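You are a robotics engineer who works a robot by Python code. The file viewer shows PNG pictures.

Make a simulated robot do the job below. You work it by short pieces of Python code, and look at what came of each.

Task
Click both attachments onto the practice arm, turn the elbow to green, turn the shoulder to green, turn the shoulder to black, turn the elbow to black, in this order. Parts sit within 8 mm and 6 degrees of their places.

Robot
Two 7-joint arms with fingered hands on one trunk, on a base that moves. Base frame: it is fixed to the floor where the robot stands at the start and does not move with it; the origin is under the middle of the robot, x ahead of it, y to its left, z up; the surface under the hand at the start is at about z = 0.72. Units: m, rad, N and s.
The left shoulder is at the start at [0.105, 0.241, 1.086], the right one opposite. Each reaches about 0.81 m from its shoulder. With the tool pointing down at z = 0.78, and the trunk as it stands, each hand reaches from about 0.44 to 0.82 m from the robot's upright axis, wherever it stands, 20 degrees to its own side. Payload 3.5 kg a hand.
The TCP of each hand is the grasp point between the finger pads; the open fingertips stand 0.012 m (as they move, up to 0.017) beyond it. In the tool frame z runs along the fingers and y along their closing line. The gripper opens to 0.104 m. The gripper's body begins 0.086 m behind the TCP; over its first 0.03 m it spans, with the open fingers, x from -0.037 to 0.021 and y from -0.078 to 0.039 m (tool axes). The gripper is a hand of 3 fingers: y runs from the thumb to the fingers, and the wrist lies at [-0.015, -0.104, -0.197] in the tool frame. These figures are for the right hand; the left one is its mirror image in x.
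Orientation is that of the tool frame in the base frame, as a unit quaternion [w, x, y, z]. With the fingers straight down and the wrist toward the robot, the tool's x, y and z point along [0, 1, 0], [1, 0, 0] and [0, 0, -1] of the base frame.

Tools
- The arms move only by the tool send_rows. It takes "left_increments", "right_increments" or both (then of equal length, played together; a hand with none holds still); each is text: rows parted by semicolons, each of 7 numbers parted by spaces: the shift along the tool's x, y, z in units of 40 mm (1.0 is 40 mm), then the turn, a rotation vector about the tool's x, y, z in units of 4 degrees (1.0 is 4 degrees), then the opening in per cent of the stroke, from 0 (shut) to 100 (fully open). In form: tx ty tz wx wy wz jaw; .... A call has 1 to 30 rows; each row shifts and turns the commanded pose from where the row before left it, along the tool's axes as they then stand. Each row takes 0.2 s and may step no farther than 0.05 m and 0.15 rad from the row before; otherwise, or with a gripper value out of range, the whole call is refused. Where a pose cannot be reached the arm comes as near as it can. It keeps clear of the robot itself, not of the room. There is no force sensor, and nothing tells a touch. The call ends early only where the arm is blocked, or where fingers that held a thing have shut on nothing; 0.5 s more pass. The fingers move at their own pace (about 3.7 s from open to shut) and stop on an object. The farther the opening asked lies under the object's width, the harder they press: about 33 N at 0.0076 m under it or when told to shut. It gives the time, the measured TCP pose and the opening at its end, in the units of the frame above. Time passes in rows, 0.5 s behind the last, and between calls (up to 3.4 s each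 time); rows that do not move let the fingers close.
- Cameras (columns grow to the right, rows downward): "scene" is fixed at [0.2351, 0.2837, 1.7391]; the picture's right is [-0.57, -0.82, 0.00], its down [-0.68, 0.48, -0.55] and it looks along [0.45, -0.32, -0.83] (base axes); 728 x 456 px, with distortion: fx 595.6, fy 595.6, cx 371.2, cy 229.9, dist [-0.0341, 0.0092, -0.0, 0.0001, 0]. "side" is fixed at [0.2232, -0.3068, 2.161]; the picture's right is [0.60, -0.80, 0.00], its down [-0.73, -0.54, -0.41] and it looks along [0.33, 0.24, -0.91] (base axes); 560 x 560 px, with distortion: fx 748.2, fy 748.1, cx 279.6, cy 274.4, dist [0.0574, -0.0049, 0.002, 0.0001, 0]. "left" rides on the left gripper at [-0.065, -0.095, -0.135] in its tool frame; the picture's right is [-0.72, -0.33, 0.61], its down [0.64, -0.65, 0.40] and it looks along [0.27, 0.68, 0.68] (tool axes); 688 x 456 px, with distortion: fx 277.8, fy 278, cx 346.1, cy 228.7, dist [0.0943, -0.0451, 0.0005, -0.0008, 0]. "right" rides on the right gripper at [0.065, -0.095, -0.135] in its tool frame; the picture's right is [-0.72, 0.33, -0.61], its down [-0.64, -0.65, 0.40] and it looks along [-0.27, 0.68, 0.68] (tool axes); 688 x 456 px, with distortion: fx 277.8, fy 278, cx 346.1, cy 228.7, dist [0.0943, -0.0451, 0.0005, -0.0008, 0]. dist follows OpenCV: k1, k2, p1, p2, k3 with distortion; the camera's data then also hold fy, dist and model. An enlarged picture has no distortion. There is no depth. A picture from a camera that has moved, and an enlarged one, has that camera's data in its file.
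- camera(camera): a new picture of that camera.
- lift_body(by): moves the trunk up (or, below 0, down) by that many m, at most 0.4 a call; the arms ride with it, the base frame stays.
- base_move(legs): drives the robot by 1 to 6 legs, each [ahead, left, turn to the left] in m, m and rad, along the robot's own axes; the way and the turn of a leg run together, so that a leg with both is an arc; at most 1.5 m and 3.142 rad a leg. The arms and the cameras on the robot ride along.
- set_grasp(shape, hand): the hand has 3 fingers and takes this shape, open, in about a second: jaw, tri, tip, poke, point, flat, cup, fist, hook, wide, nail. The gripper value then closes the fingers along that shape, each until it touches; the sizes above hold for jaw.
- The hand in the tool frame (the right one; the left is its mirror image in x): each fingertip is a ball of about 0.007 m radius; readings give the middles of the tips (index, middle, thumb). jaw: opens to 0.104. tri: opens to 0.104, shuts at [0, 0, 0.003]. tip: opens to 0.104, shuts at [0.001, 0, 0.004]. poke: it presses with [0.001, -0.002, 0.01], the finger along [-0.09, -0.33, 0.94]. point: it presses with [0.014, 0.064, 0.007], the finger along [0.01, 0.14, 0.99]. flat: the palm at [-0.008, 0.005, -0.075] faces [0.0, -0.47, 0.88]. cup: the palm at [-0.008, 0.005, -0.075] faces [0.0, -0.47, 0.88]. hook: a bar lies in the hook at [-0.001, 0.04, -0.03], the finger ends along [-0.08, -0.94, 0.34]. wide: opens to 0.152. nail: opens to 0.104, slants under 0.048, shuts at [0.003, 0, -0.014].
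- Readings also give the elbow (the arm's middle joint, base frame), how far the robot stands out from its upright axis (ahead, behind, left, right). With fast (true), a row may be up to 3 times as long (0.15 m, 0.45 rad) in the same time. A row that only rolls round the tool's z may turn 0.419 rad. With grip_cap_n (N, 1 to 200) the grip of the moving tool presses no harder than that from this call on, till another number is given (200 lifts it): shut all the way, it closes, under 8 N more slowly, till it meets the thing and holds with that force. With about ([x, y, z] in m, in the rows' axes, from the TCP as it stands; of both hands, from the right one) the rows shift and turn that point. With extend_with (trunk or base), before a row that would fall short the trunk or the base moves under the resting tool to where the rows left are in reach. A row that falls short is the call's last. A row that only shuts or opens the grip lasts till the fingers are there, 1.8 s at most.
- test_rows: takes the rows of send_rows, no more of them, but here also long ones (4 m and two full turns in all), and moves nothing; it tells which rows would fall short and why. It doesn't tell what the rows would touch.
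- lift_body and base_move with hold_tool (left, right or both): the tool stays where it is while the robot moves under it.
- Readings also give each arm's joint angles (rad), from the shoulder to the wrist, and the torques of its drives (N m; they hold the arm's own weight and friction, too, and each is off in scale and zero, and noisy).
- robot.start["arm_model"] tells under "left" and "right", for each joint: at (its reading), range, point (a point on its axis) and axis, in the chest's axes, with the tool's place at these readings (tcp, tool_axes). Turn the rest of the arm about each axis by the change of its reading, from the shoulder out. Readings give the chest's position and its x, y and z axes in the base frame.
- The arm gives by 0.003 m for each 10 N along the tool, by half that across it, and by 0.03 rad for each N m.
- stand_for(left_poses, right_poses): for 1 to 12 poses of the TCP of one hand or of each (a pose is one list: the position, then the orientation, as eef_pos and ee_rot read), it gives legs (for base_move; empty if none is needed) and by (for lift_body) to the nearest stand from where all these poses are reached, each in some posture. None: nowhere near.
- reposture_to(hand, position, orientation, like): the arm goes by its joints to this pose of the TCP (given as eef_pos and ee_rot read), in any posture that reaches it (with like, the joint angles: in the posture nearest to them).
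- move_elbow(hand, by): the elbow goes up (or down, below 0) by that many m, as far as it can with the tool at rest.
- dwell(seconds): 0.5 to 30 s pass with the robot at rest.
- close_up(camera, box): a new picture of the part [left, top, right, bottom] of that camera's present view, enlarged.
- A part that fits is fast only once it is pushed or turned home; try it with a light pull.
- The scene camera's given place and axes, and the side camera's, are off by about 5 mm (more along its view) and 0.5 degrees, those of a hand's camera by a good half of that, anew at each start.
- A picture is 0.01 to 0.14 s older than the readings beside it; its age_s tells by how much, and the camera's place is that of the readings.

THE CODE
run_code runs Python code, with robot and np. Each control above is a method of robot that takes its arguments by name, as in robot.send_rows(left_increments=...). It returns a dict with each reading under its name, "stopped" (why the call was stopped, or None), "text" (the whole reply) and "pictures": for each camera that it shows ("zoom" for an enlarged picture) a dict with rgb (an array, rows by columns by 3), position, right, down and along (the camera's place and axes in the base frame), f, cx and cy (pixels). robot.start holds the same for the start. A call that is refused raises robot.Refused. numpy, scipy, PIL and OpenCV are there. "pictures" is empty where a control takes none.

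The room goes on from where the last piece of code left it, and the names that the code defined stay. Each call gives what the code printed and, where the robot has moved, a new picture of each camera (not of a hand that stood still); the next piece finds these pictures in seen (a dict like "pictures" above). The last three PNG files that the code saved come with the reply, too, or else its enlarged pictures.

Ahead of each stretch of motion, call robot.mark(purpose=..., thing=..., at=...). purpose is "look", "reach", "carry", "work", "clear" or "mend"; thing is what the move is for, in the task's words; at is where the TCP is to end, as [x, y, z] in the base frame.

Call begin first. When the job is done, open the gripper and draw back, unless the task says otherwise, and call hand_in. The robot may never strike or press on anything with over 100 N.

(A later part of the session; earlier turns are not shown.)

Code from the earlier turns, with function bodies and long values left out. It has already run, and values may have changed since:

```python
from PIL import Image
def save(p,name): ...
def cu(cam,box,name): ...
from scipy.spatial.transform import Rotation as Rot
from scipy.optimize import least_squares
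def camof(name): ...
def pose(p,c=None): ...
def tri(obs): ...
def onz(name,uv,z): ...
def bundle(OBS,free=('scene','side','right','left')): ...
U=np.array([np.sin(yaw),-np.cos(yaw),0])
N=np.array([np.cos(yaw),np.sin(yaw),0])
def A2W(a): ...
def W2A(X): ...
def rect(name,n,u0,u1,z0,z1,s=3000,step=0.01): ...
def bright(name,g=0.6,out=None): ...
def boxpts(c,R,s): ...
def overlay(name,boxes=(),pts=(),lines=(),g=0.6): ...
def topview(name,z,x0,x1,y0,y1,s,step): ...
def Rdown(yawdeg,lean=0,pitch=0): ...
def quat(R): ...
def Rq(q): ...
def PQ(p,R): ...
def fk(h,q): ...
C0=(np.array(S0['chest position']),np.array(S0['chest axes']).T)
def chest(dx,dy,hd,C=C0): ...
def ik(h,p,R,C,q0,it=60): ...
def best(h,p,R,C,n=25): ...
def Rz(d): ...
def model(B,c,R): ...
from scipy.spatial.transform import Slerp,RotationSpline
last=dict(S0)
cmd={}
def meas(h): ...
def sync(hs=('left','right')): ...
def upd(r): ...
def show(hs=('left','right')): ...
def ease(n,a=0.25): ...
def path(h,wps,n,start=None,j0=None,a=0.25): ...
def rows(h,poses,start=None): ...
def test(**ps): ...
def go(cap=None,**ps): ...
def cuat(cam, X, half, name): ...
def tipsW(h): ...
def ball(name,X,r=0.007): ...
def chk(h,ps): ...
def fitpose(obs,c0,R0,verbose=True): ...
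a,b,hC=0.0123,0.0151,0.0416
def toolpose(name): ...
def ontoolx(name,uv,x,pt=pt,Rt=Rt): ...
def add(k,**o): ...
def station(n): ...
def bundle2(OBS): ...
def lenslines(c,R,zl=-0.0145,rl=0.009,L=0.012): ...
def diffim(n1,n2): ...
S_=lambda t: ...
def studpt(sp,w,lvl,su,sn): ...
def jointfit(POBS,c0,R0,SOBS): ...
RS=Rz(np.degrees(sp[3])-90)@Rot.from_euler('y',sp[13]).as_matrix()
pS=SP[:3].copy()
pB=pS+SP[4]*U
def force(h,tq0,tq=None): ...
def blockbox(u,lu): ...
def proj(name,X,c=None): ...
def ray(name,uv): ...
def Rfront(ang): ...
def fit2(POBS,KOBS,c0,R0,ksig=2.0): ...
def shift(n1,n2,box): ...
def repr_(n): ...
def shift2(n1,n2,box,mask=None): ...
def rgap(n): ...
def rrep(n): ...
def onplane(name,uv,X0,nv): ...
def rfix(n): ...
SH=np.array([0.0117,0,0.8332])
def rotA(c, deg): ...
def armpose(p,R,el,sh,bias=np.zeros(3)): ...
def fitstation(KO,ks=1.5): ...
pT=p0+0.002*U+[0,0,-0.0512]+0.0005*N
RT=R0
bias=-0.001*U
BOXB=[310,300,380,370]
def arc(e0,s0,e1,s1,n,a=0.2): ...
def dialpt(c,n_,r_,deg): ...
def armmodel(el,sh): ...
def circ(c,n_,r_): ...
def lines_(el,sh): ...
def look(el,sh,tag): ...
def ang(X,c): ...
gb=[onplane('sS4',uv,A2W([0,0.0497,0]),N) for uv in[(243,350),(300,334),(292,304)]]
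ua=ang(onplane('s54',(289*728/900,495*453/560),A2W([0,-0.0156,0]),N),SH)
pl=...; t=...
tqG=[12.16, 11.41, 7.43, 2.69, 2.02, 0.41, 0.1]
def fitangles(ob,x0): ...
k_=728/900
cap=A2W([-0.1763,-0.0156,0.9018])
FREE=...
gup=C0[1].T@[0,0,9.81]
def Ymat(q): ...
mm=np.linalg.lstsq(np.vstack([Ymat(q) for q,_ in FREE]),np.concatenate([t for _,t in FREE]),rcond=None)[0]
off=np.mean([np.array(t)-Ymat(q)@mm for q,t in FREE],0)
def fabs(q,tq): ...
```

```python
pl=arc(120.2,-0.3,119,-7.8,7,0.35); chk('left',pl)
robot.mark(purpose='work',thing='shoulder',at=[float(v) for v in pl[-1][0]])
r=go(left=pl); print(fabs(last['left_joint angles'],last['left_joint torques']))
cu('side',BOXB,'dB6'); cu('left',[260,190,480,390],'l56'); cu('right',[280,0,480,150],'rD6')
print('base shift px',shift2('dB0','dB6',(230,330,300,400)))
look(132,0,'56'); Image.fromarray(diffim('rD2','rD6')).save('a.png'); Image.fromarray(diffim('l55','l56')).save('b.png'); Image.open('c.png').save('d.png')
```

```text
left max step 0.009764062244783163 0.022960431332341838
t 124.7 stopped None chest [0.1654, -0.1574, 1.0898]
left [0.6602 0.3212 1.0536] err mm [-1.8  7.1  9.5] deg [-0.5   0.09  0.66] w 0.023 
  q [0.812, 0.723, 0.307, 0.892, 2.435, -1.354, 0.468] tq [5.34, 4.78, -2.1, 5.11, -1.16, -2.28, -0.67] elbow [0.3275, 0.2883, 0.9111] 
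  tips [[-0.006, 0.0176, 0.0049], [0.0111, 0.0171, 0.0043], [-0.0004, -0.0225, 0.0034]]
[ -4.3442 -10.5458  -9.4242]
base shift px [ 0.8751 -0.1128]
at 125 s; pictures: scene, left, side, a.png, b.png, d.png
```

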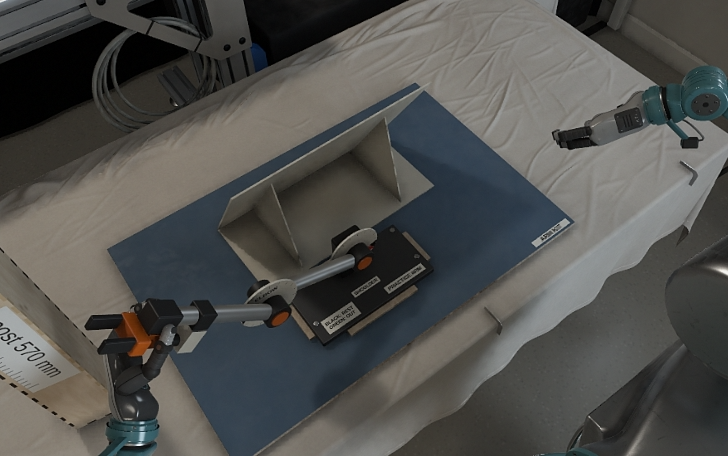

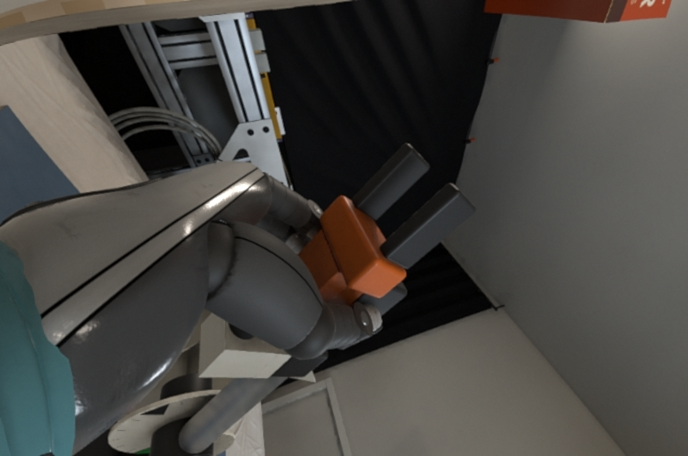

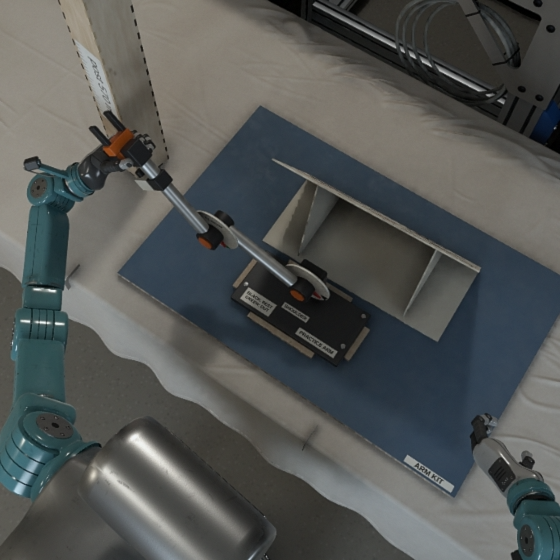

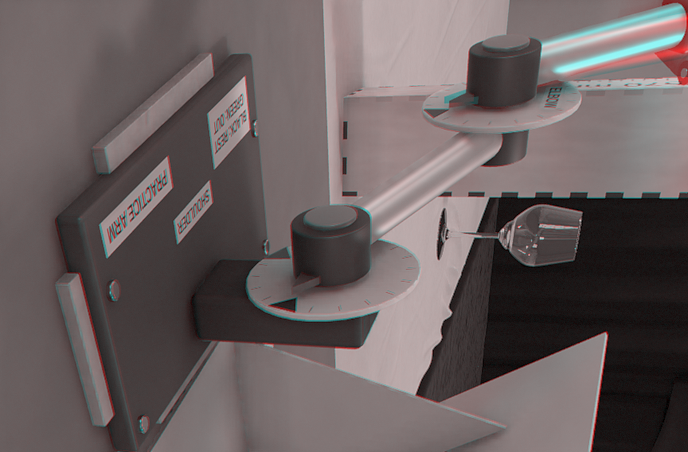

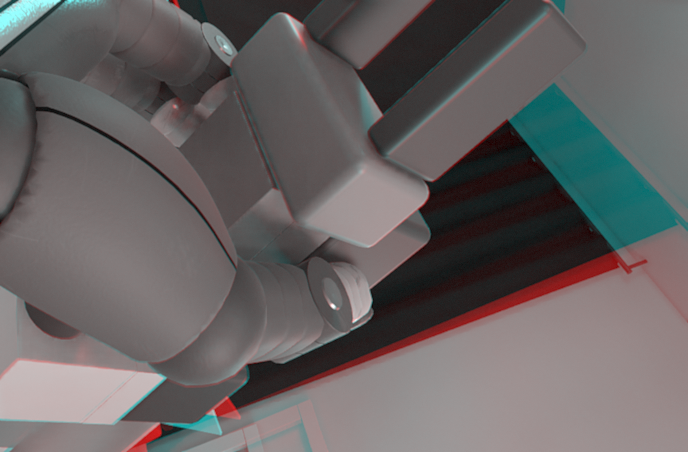

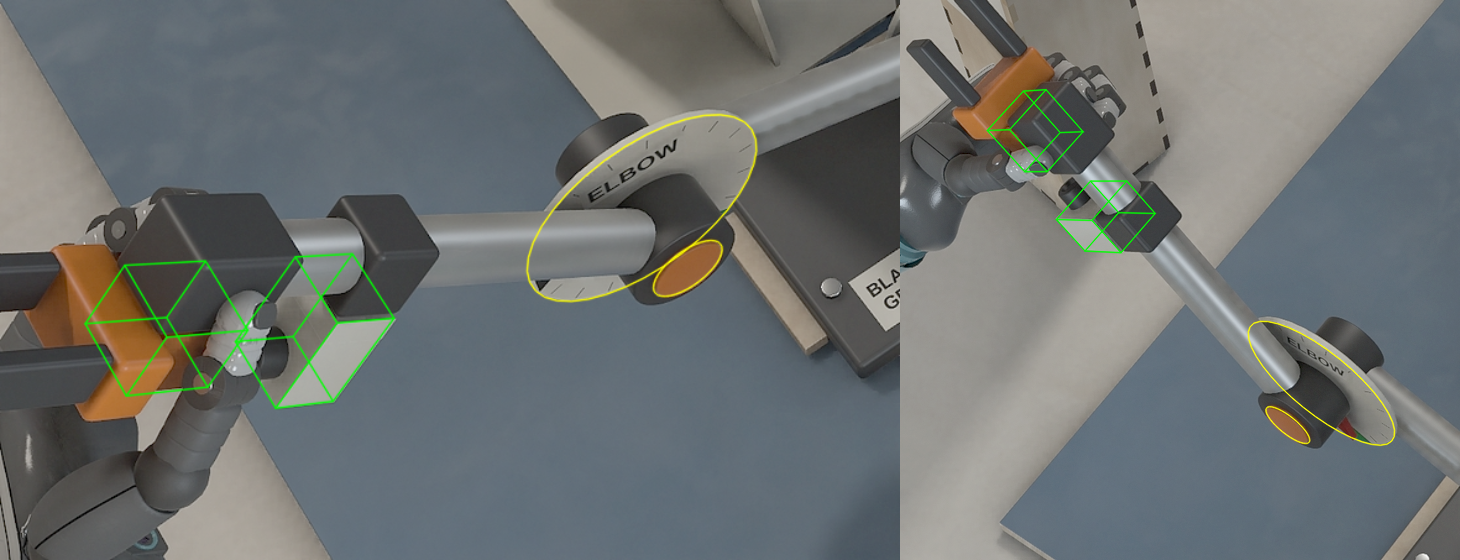

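```python
pm,Rm=meas('left'); pm=pm-np.array([-0.0012,0.0008,0.0005])
pT2,RT2=armpose(pm,Rm,-132,0,bias)
print('new grasp vs old (u,n,z) mm',1000*RS.T@(pT2-pT),np.degrees(Rot.from_matrix(RT2@RT.T).as_rotvec()))
pT2=pT2-0.002*U; pT2=pT2-N*((pT2-pT)@N)
tw=Rot.from_matrix(RT2@RT.T).as_rotvec()@N; RT2=Rot.from_rotvec(tw*N).as_matrix()@RT
pc,Rc_=armpose(*cmd['left'],-132,0,bias); sl=Slerp([0,1],Rot.from_matrix([Rc_,RT2]))
pl=[]
for i,t in enumerate(ease(8,0.4)):
    w=min(1,(i+1)/4); pl.append((*armpose(pc+(pT2-pc)*w,sl(w).as_matrix(),132-12.3*t,0,bias),0))
chk('left',pl)
robot.mark(purpose='work',thing='elbow',at=[float(v) for v in pT2])
r=go(left=pl); print(fabs(last['left_joint angles'],last['left_joint torques']))
cu('left',[260,190,480,390],'l57'); cu('right',[280,0,480,150],'rD7')
look(120,0,'57'); Image.fromarray(diffim('rD2','rD7')).save('a.png'); Image.fromarray(diffim('l56','l57')).save('b.png'); Image.open('c.png').save('d.png')
```

```text
new grasp vs old (u,n,z) mm [-3.9368 -0.3923  2.4921] [ 4.7175 -0.4044 -0.3334]
left max step 0.00932467503347972 0.041982656952337855
t 126.8 stopped None chest [0.1657, -0.1576, 1.0897]
left [0.6611 0.2865 1.0836] err mm [-2.   2.5  4.9] deg [0.03 0.61 0.16] w 0.023 
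  q [0.81, 0.796, 0.248, 1.077, 2.334, -1.286, 0.525] tq [10.34, 8.76, 2.23, 5.77, 0.85, -0.26, -0.28] elbow [0.3221, 0.3022, 0.9276] 
  tips [[-0.0053, 0.0167, 0.004], [0.0111, 0.0171, 0.0043], [0.0011, -0.0227, 0.0028]]
[-0.4185 -4.1847  0.4867]
at 127 s; pictures: scene, left, side, a.png, b.png, d.png
```

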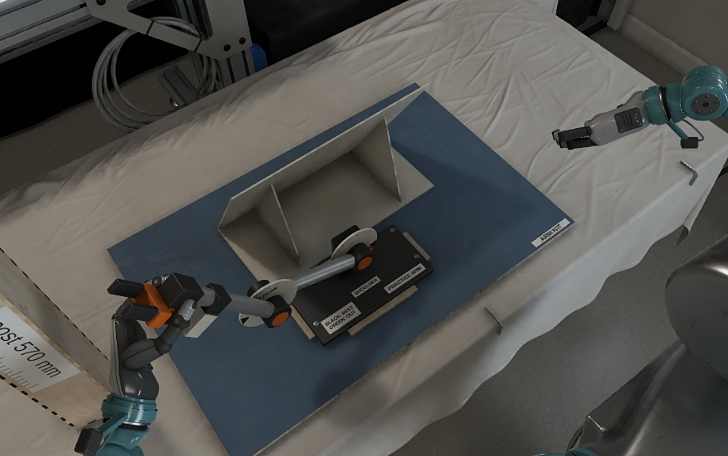

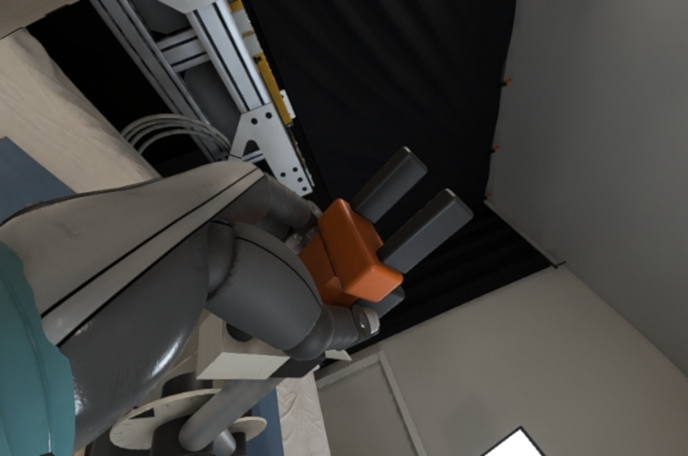

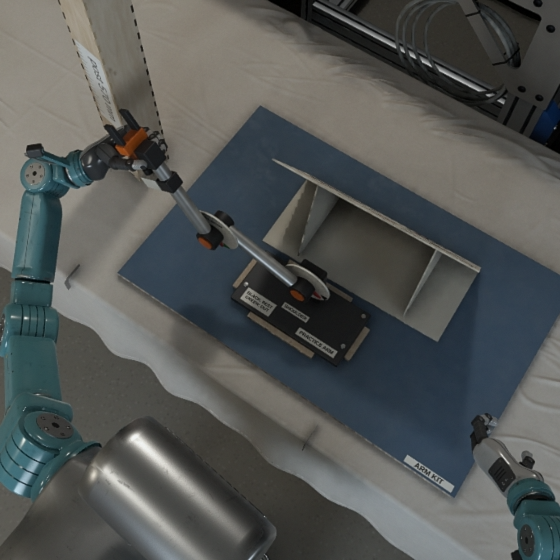

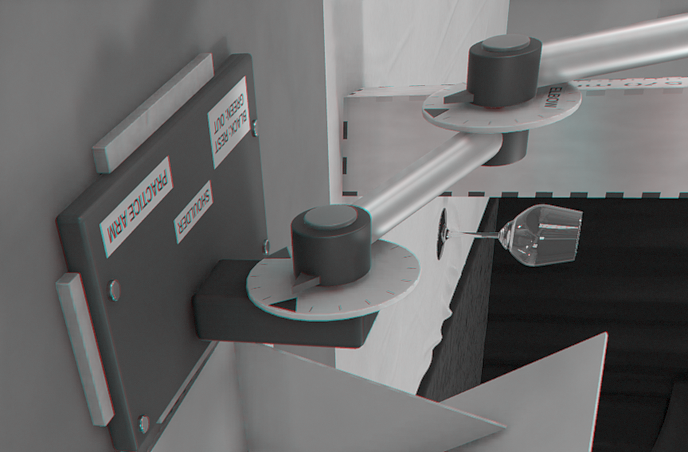

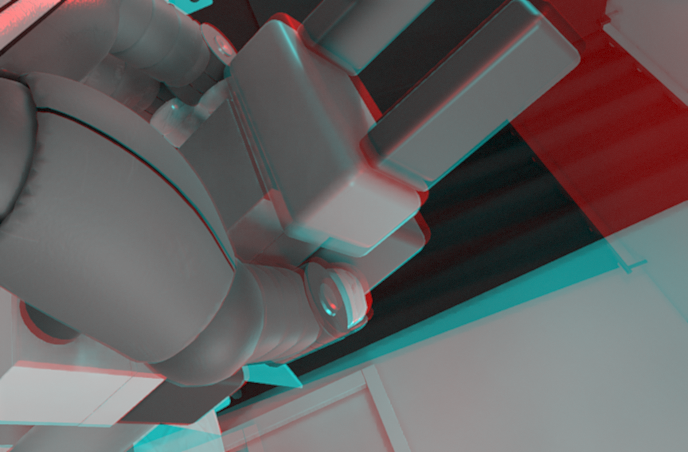

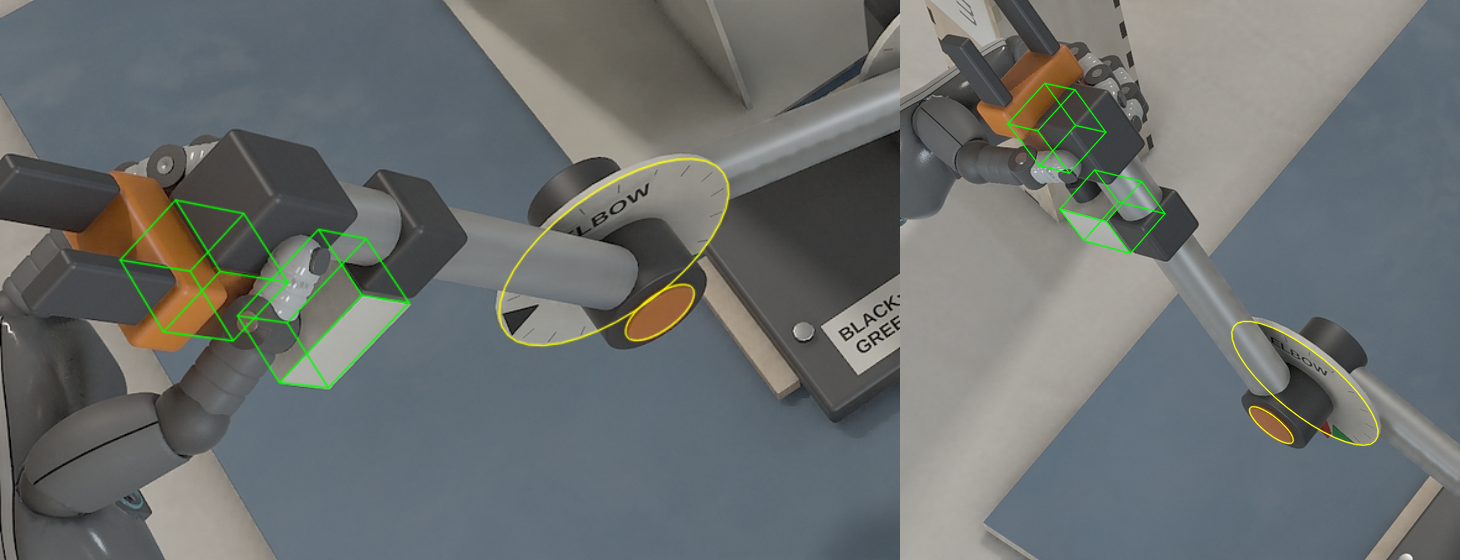

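```python
pl=[(*armpose(pT2+0.002*t*U,RT2,119.7-120.5*t,0,bias),0) for t in ease(30,0.2)]; chk('left',pl)
t=test(left=pl)
if t['text'].startswith('every'):
    r=go(left=pl); print(fabs(last['left_joint angles'],last['left_joint torques']))
    cu('left',[260,190,480,390],'l58'); cu('right',[280,0,480,150],'rD8'); cu('scene',[230,270,310,340],'sE8')
    Image.fromarray(diffim('rD0','rD8')).save('a.png'); Image.fromarray(diffim('sE0','sE8')).save('b.png'); Image.fromarray(diffim('l49','l58')).save('c.png')
```

```text
left max step 0.017850000035854345 0.08554520218867066
every row is in reach
left fingertips at the last pose, as now bent (base frame): [[0.689, -0.035, 0.903], [0.689, -0.019, 0.905], [0.649, -0.031, 0.905]]
t 133.3 stopped None chest [0.1666, -0.1586, 1.0897]
left [ 0.6724 -0.0356  0.9126] err mm [-2.5 -2.7  6.8] deg [-0.39 -0.02  0.01] w 0.0227 
  q [1.562, 0.499, -1.171, 1.824, 0.763, -1.73, 1.107] tq [12.43, 3.83, 5.42, -0.63, -0.57, -1.87, -0.49] elbow [0.4584, 0.2043, 1.0265] 
  tips [[-0.0052, 0.0174, 0.0041], [0.0111, 0.0171, 0.0043], [0.0004, -0.0237, 0.0028]]
[-3.3808  8.6241 -0.6593]
at 133 s; pictures: scene, left, side, a.png, b.png, c.png
```

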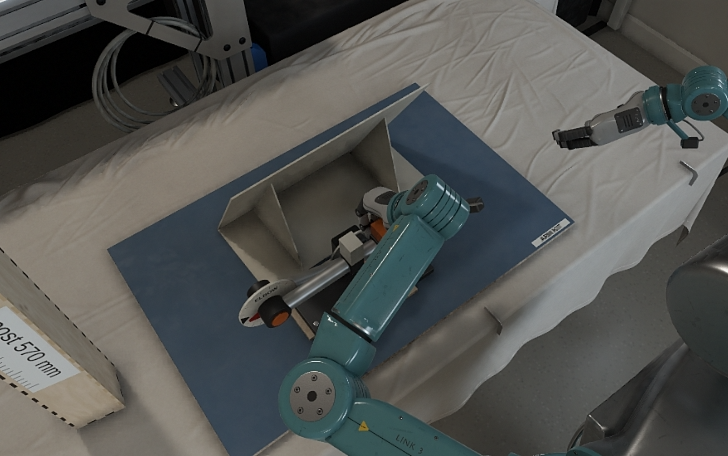

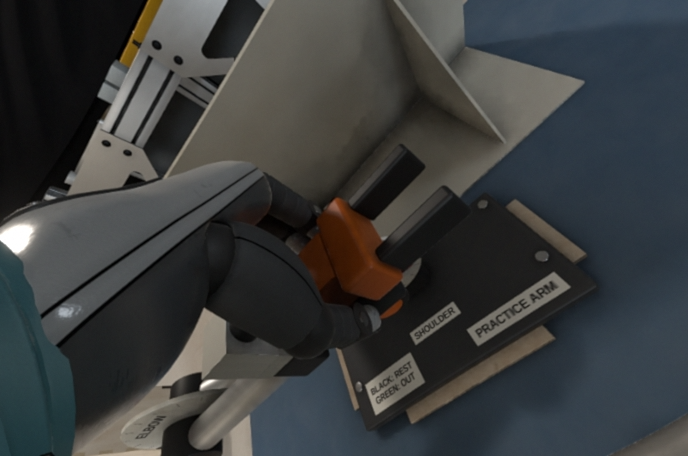

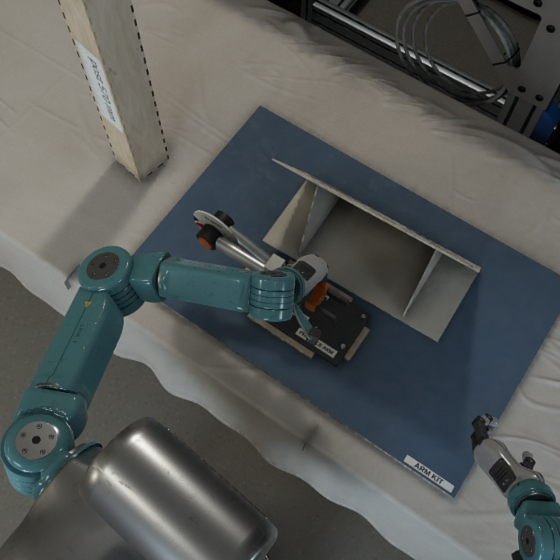

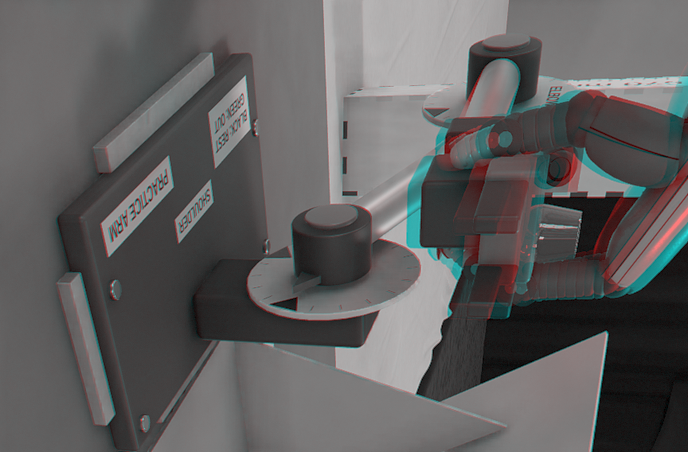

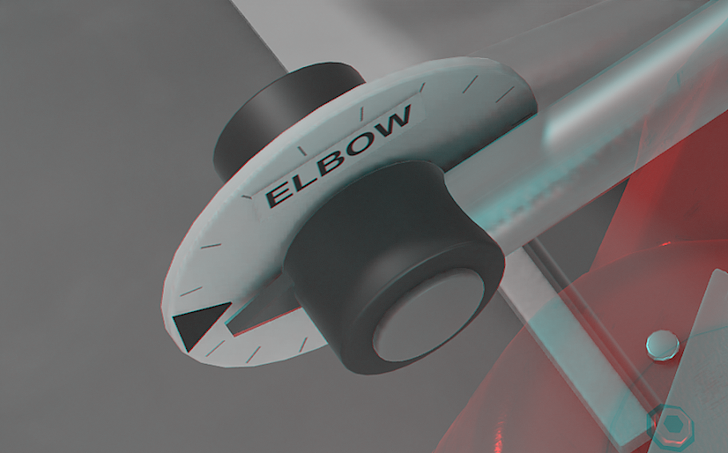

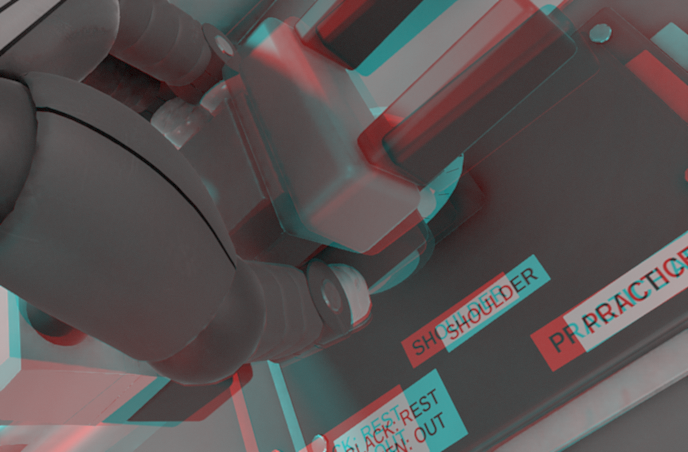

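```python
p0,R0=cmd['left']; pe=p0+0.003*U-[0,0,0.0052]
pl=path('left',[(pe,R0,0)],3); pl+=[pl[-1]]
r=go(left=pl)
robot.mark(purpose='clear',thing='practice arm',at=[0.55,0.0,1.03])
pz=pe+[0,0,0.004]
pl=[(pz,R0,30),(pz,R0,55)]+path('left',[(pz+[0,0,0.05],R0,55),(pz+[-0.01,0,0.085],R0,70),([0.55,-0.04,1.03],R0,100)],14,start=(pz,R0),j0=55); chk('left',pl)
t=test(left=pl)
if t['text'].startswith('every'):
    r=go(cap=200,left=pl)
    cu('right',[280,0,480,150],'rD9'); cu('scene',[230,270,310,340],'sE9'); cuat('right',pB+[0,0,0.02],36,'r59'); cuat('left',pS+0.03*U,70,'l59')
    Image.fromarray(np.hstack([diffim('rD0','rD9')[:452],diffim('sE0','sE9')[:452]])).save('a.png'); Image.fromarray(np.hstack([overlay('r48'),overlay('r59')])).save('b.png'); Image.fromarray(overlay('l59',armmodel(0,0))).save('c.png')
```

```text
t 134.1 stopped None chest [0.1669, -0.1587, 1.0901]
left [ 0.6716 -0.0363  0.9071] err mm [-3.4 -0.4  6.5] deg [-0.15 -0.1   0.01] w 0.0227 
  q [1.553, 0.492, -1.18, 1.822, 0.749, -1.728, 1.11] tq [12.15, 1.42, 4.89, 0.34, 0.05, -1.08, -0.31] elbow [0.4581, 0.203, 1.0258] 
  tips [[-0.0052, 0.0174, 0.0041], [0.0111, 0.0171, 0.0043], [0.0004, -0.0237, 0.0028]]
left max step 0.022416277560736973 0.0
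every row is in reach
left fingertips at the last pose, as now bent (base frame): [[0.566, -0.044, 1.028], [0.565, -0.027, 1.03], [0.524, -0.039, 1.03]]
t 138.7 stopped None chest [0.1665, -0.1583, 1.0902]
left [ 0.548  -0.0374  1.0329] err mm [-2.   2.6  2.9] deg [0.09 0.14 0.18] w 0.0965 
  q [2.225, 0.607, -1.461, 2.171, 1.396, -1.763, 1.522] tq [10.94, -0.09, 5.63, -2.58, -0.4, -0.14, -0.02] elbow [0.4246, 0.2295, 1.1917] 
  tips [[-0.0062, 0.0577, 0.0041], [0.0109, 0.059, 0.0042], [-0.0004, -0.0586, 0.0022]]
at 139 s; pictures: scene, left, side, a.png, b.png, c.png
```

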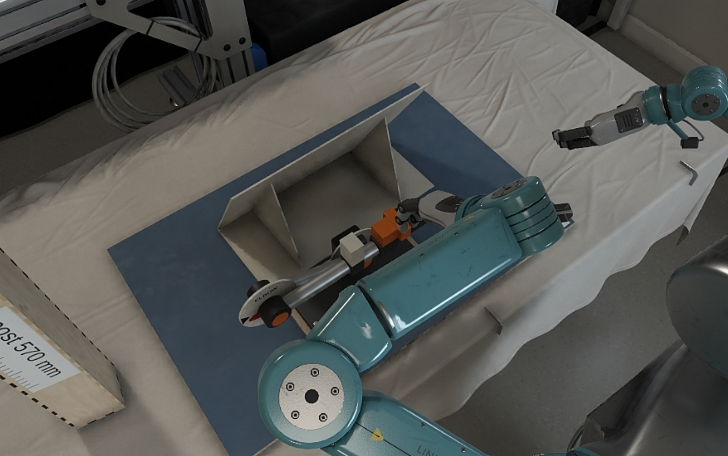

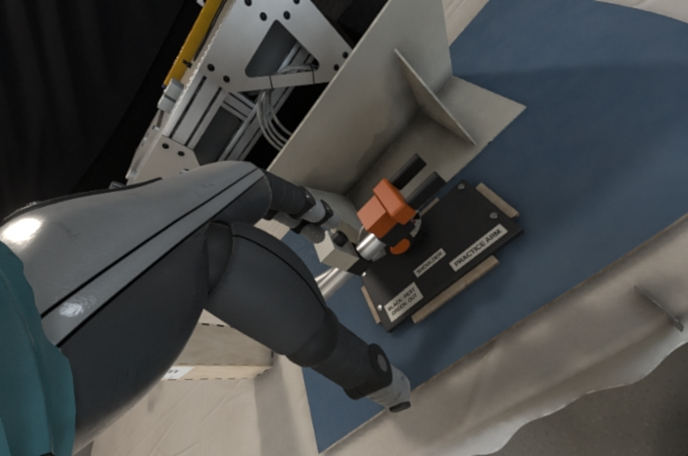

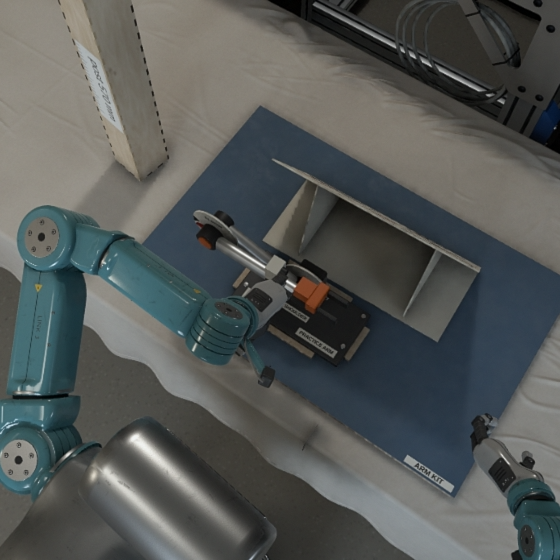

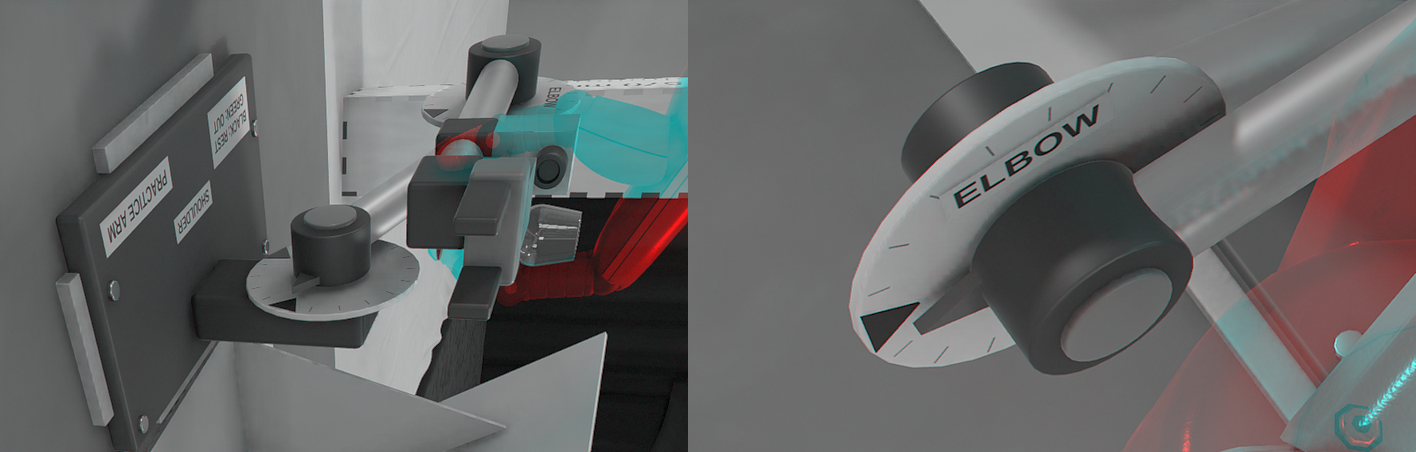

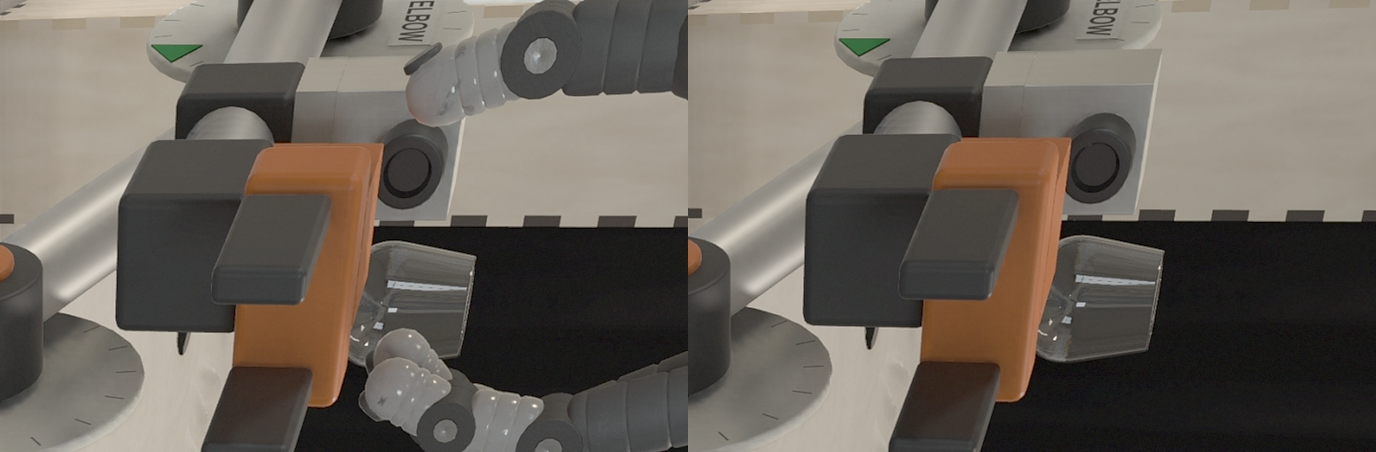

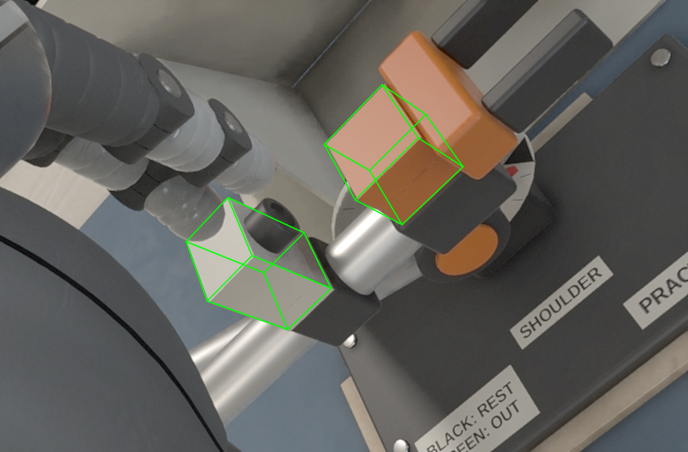

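Request:
hand_in()

```text
Handed in.
```

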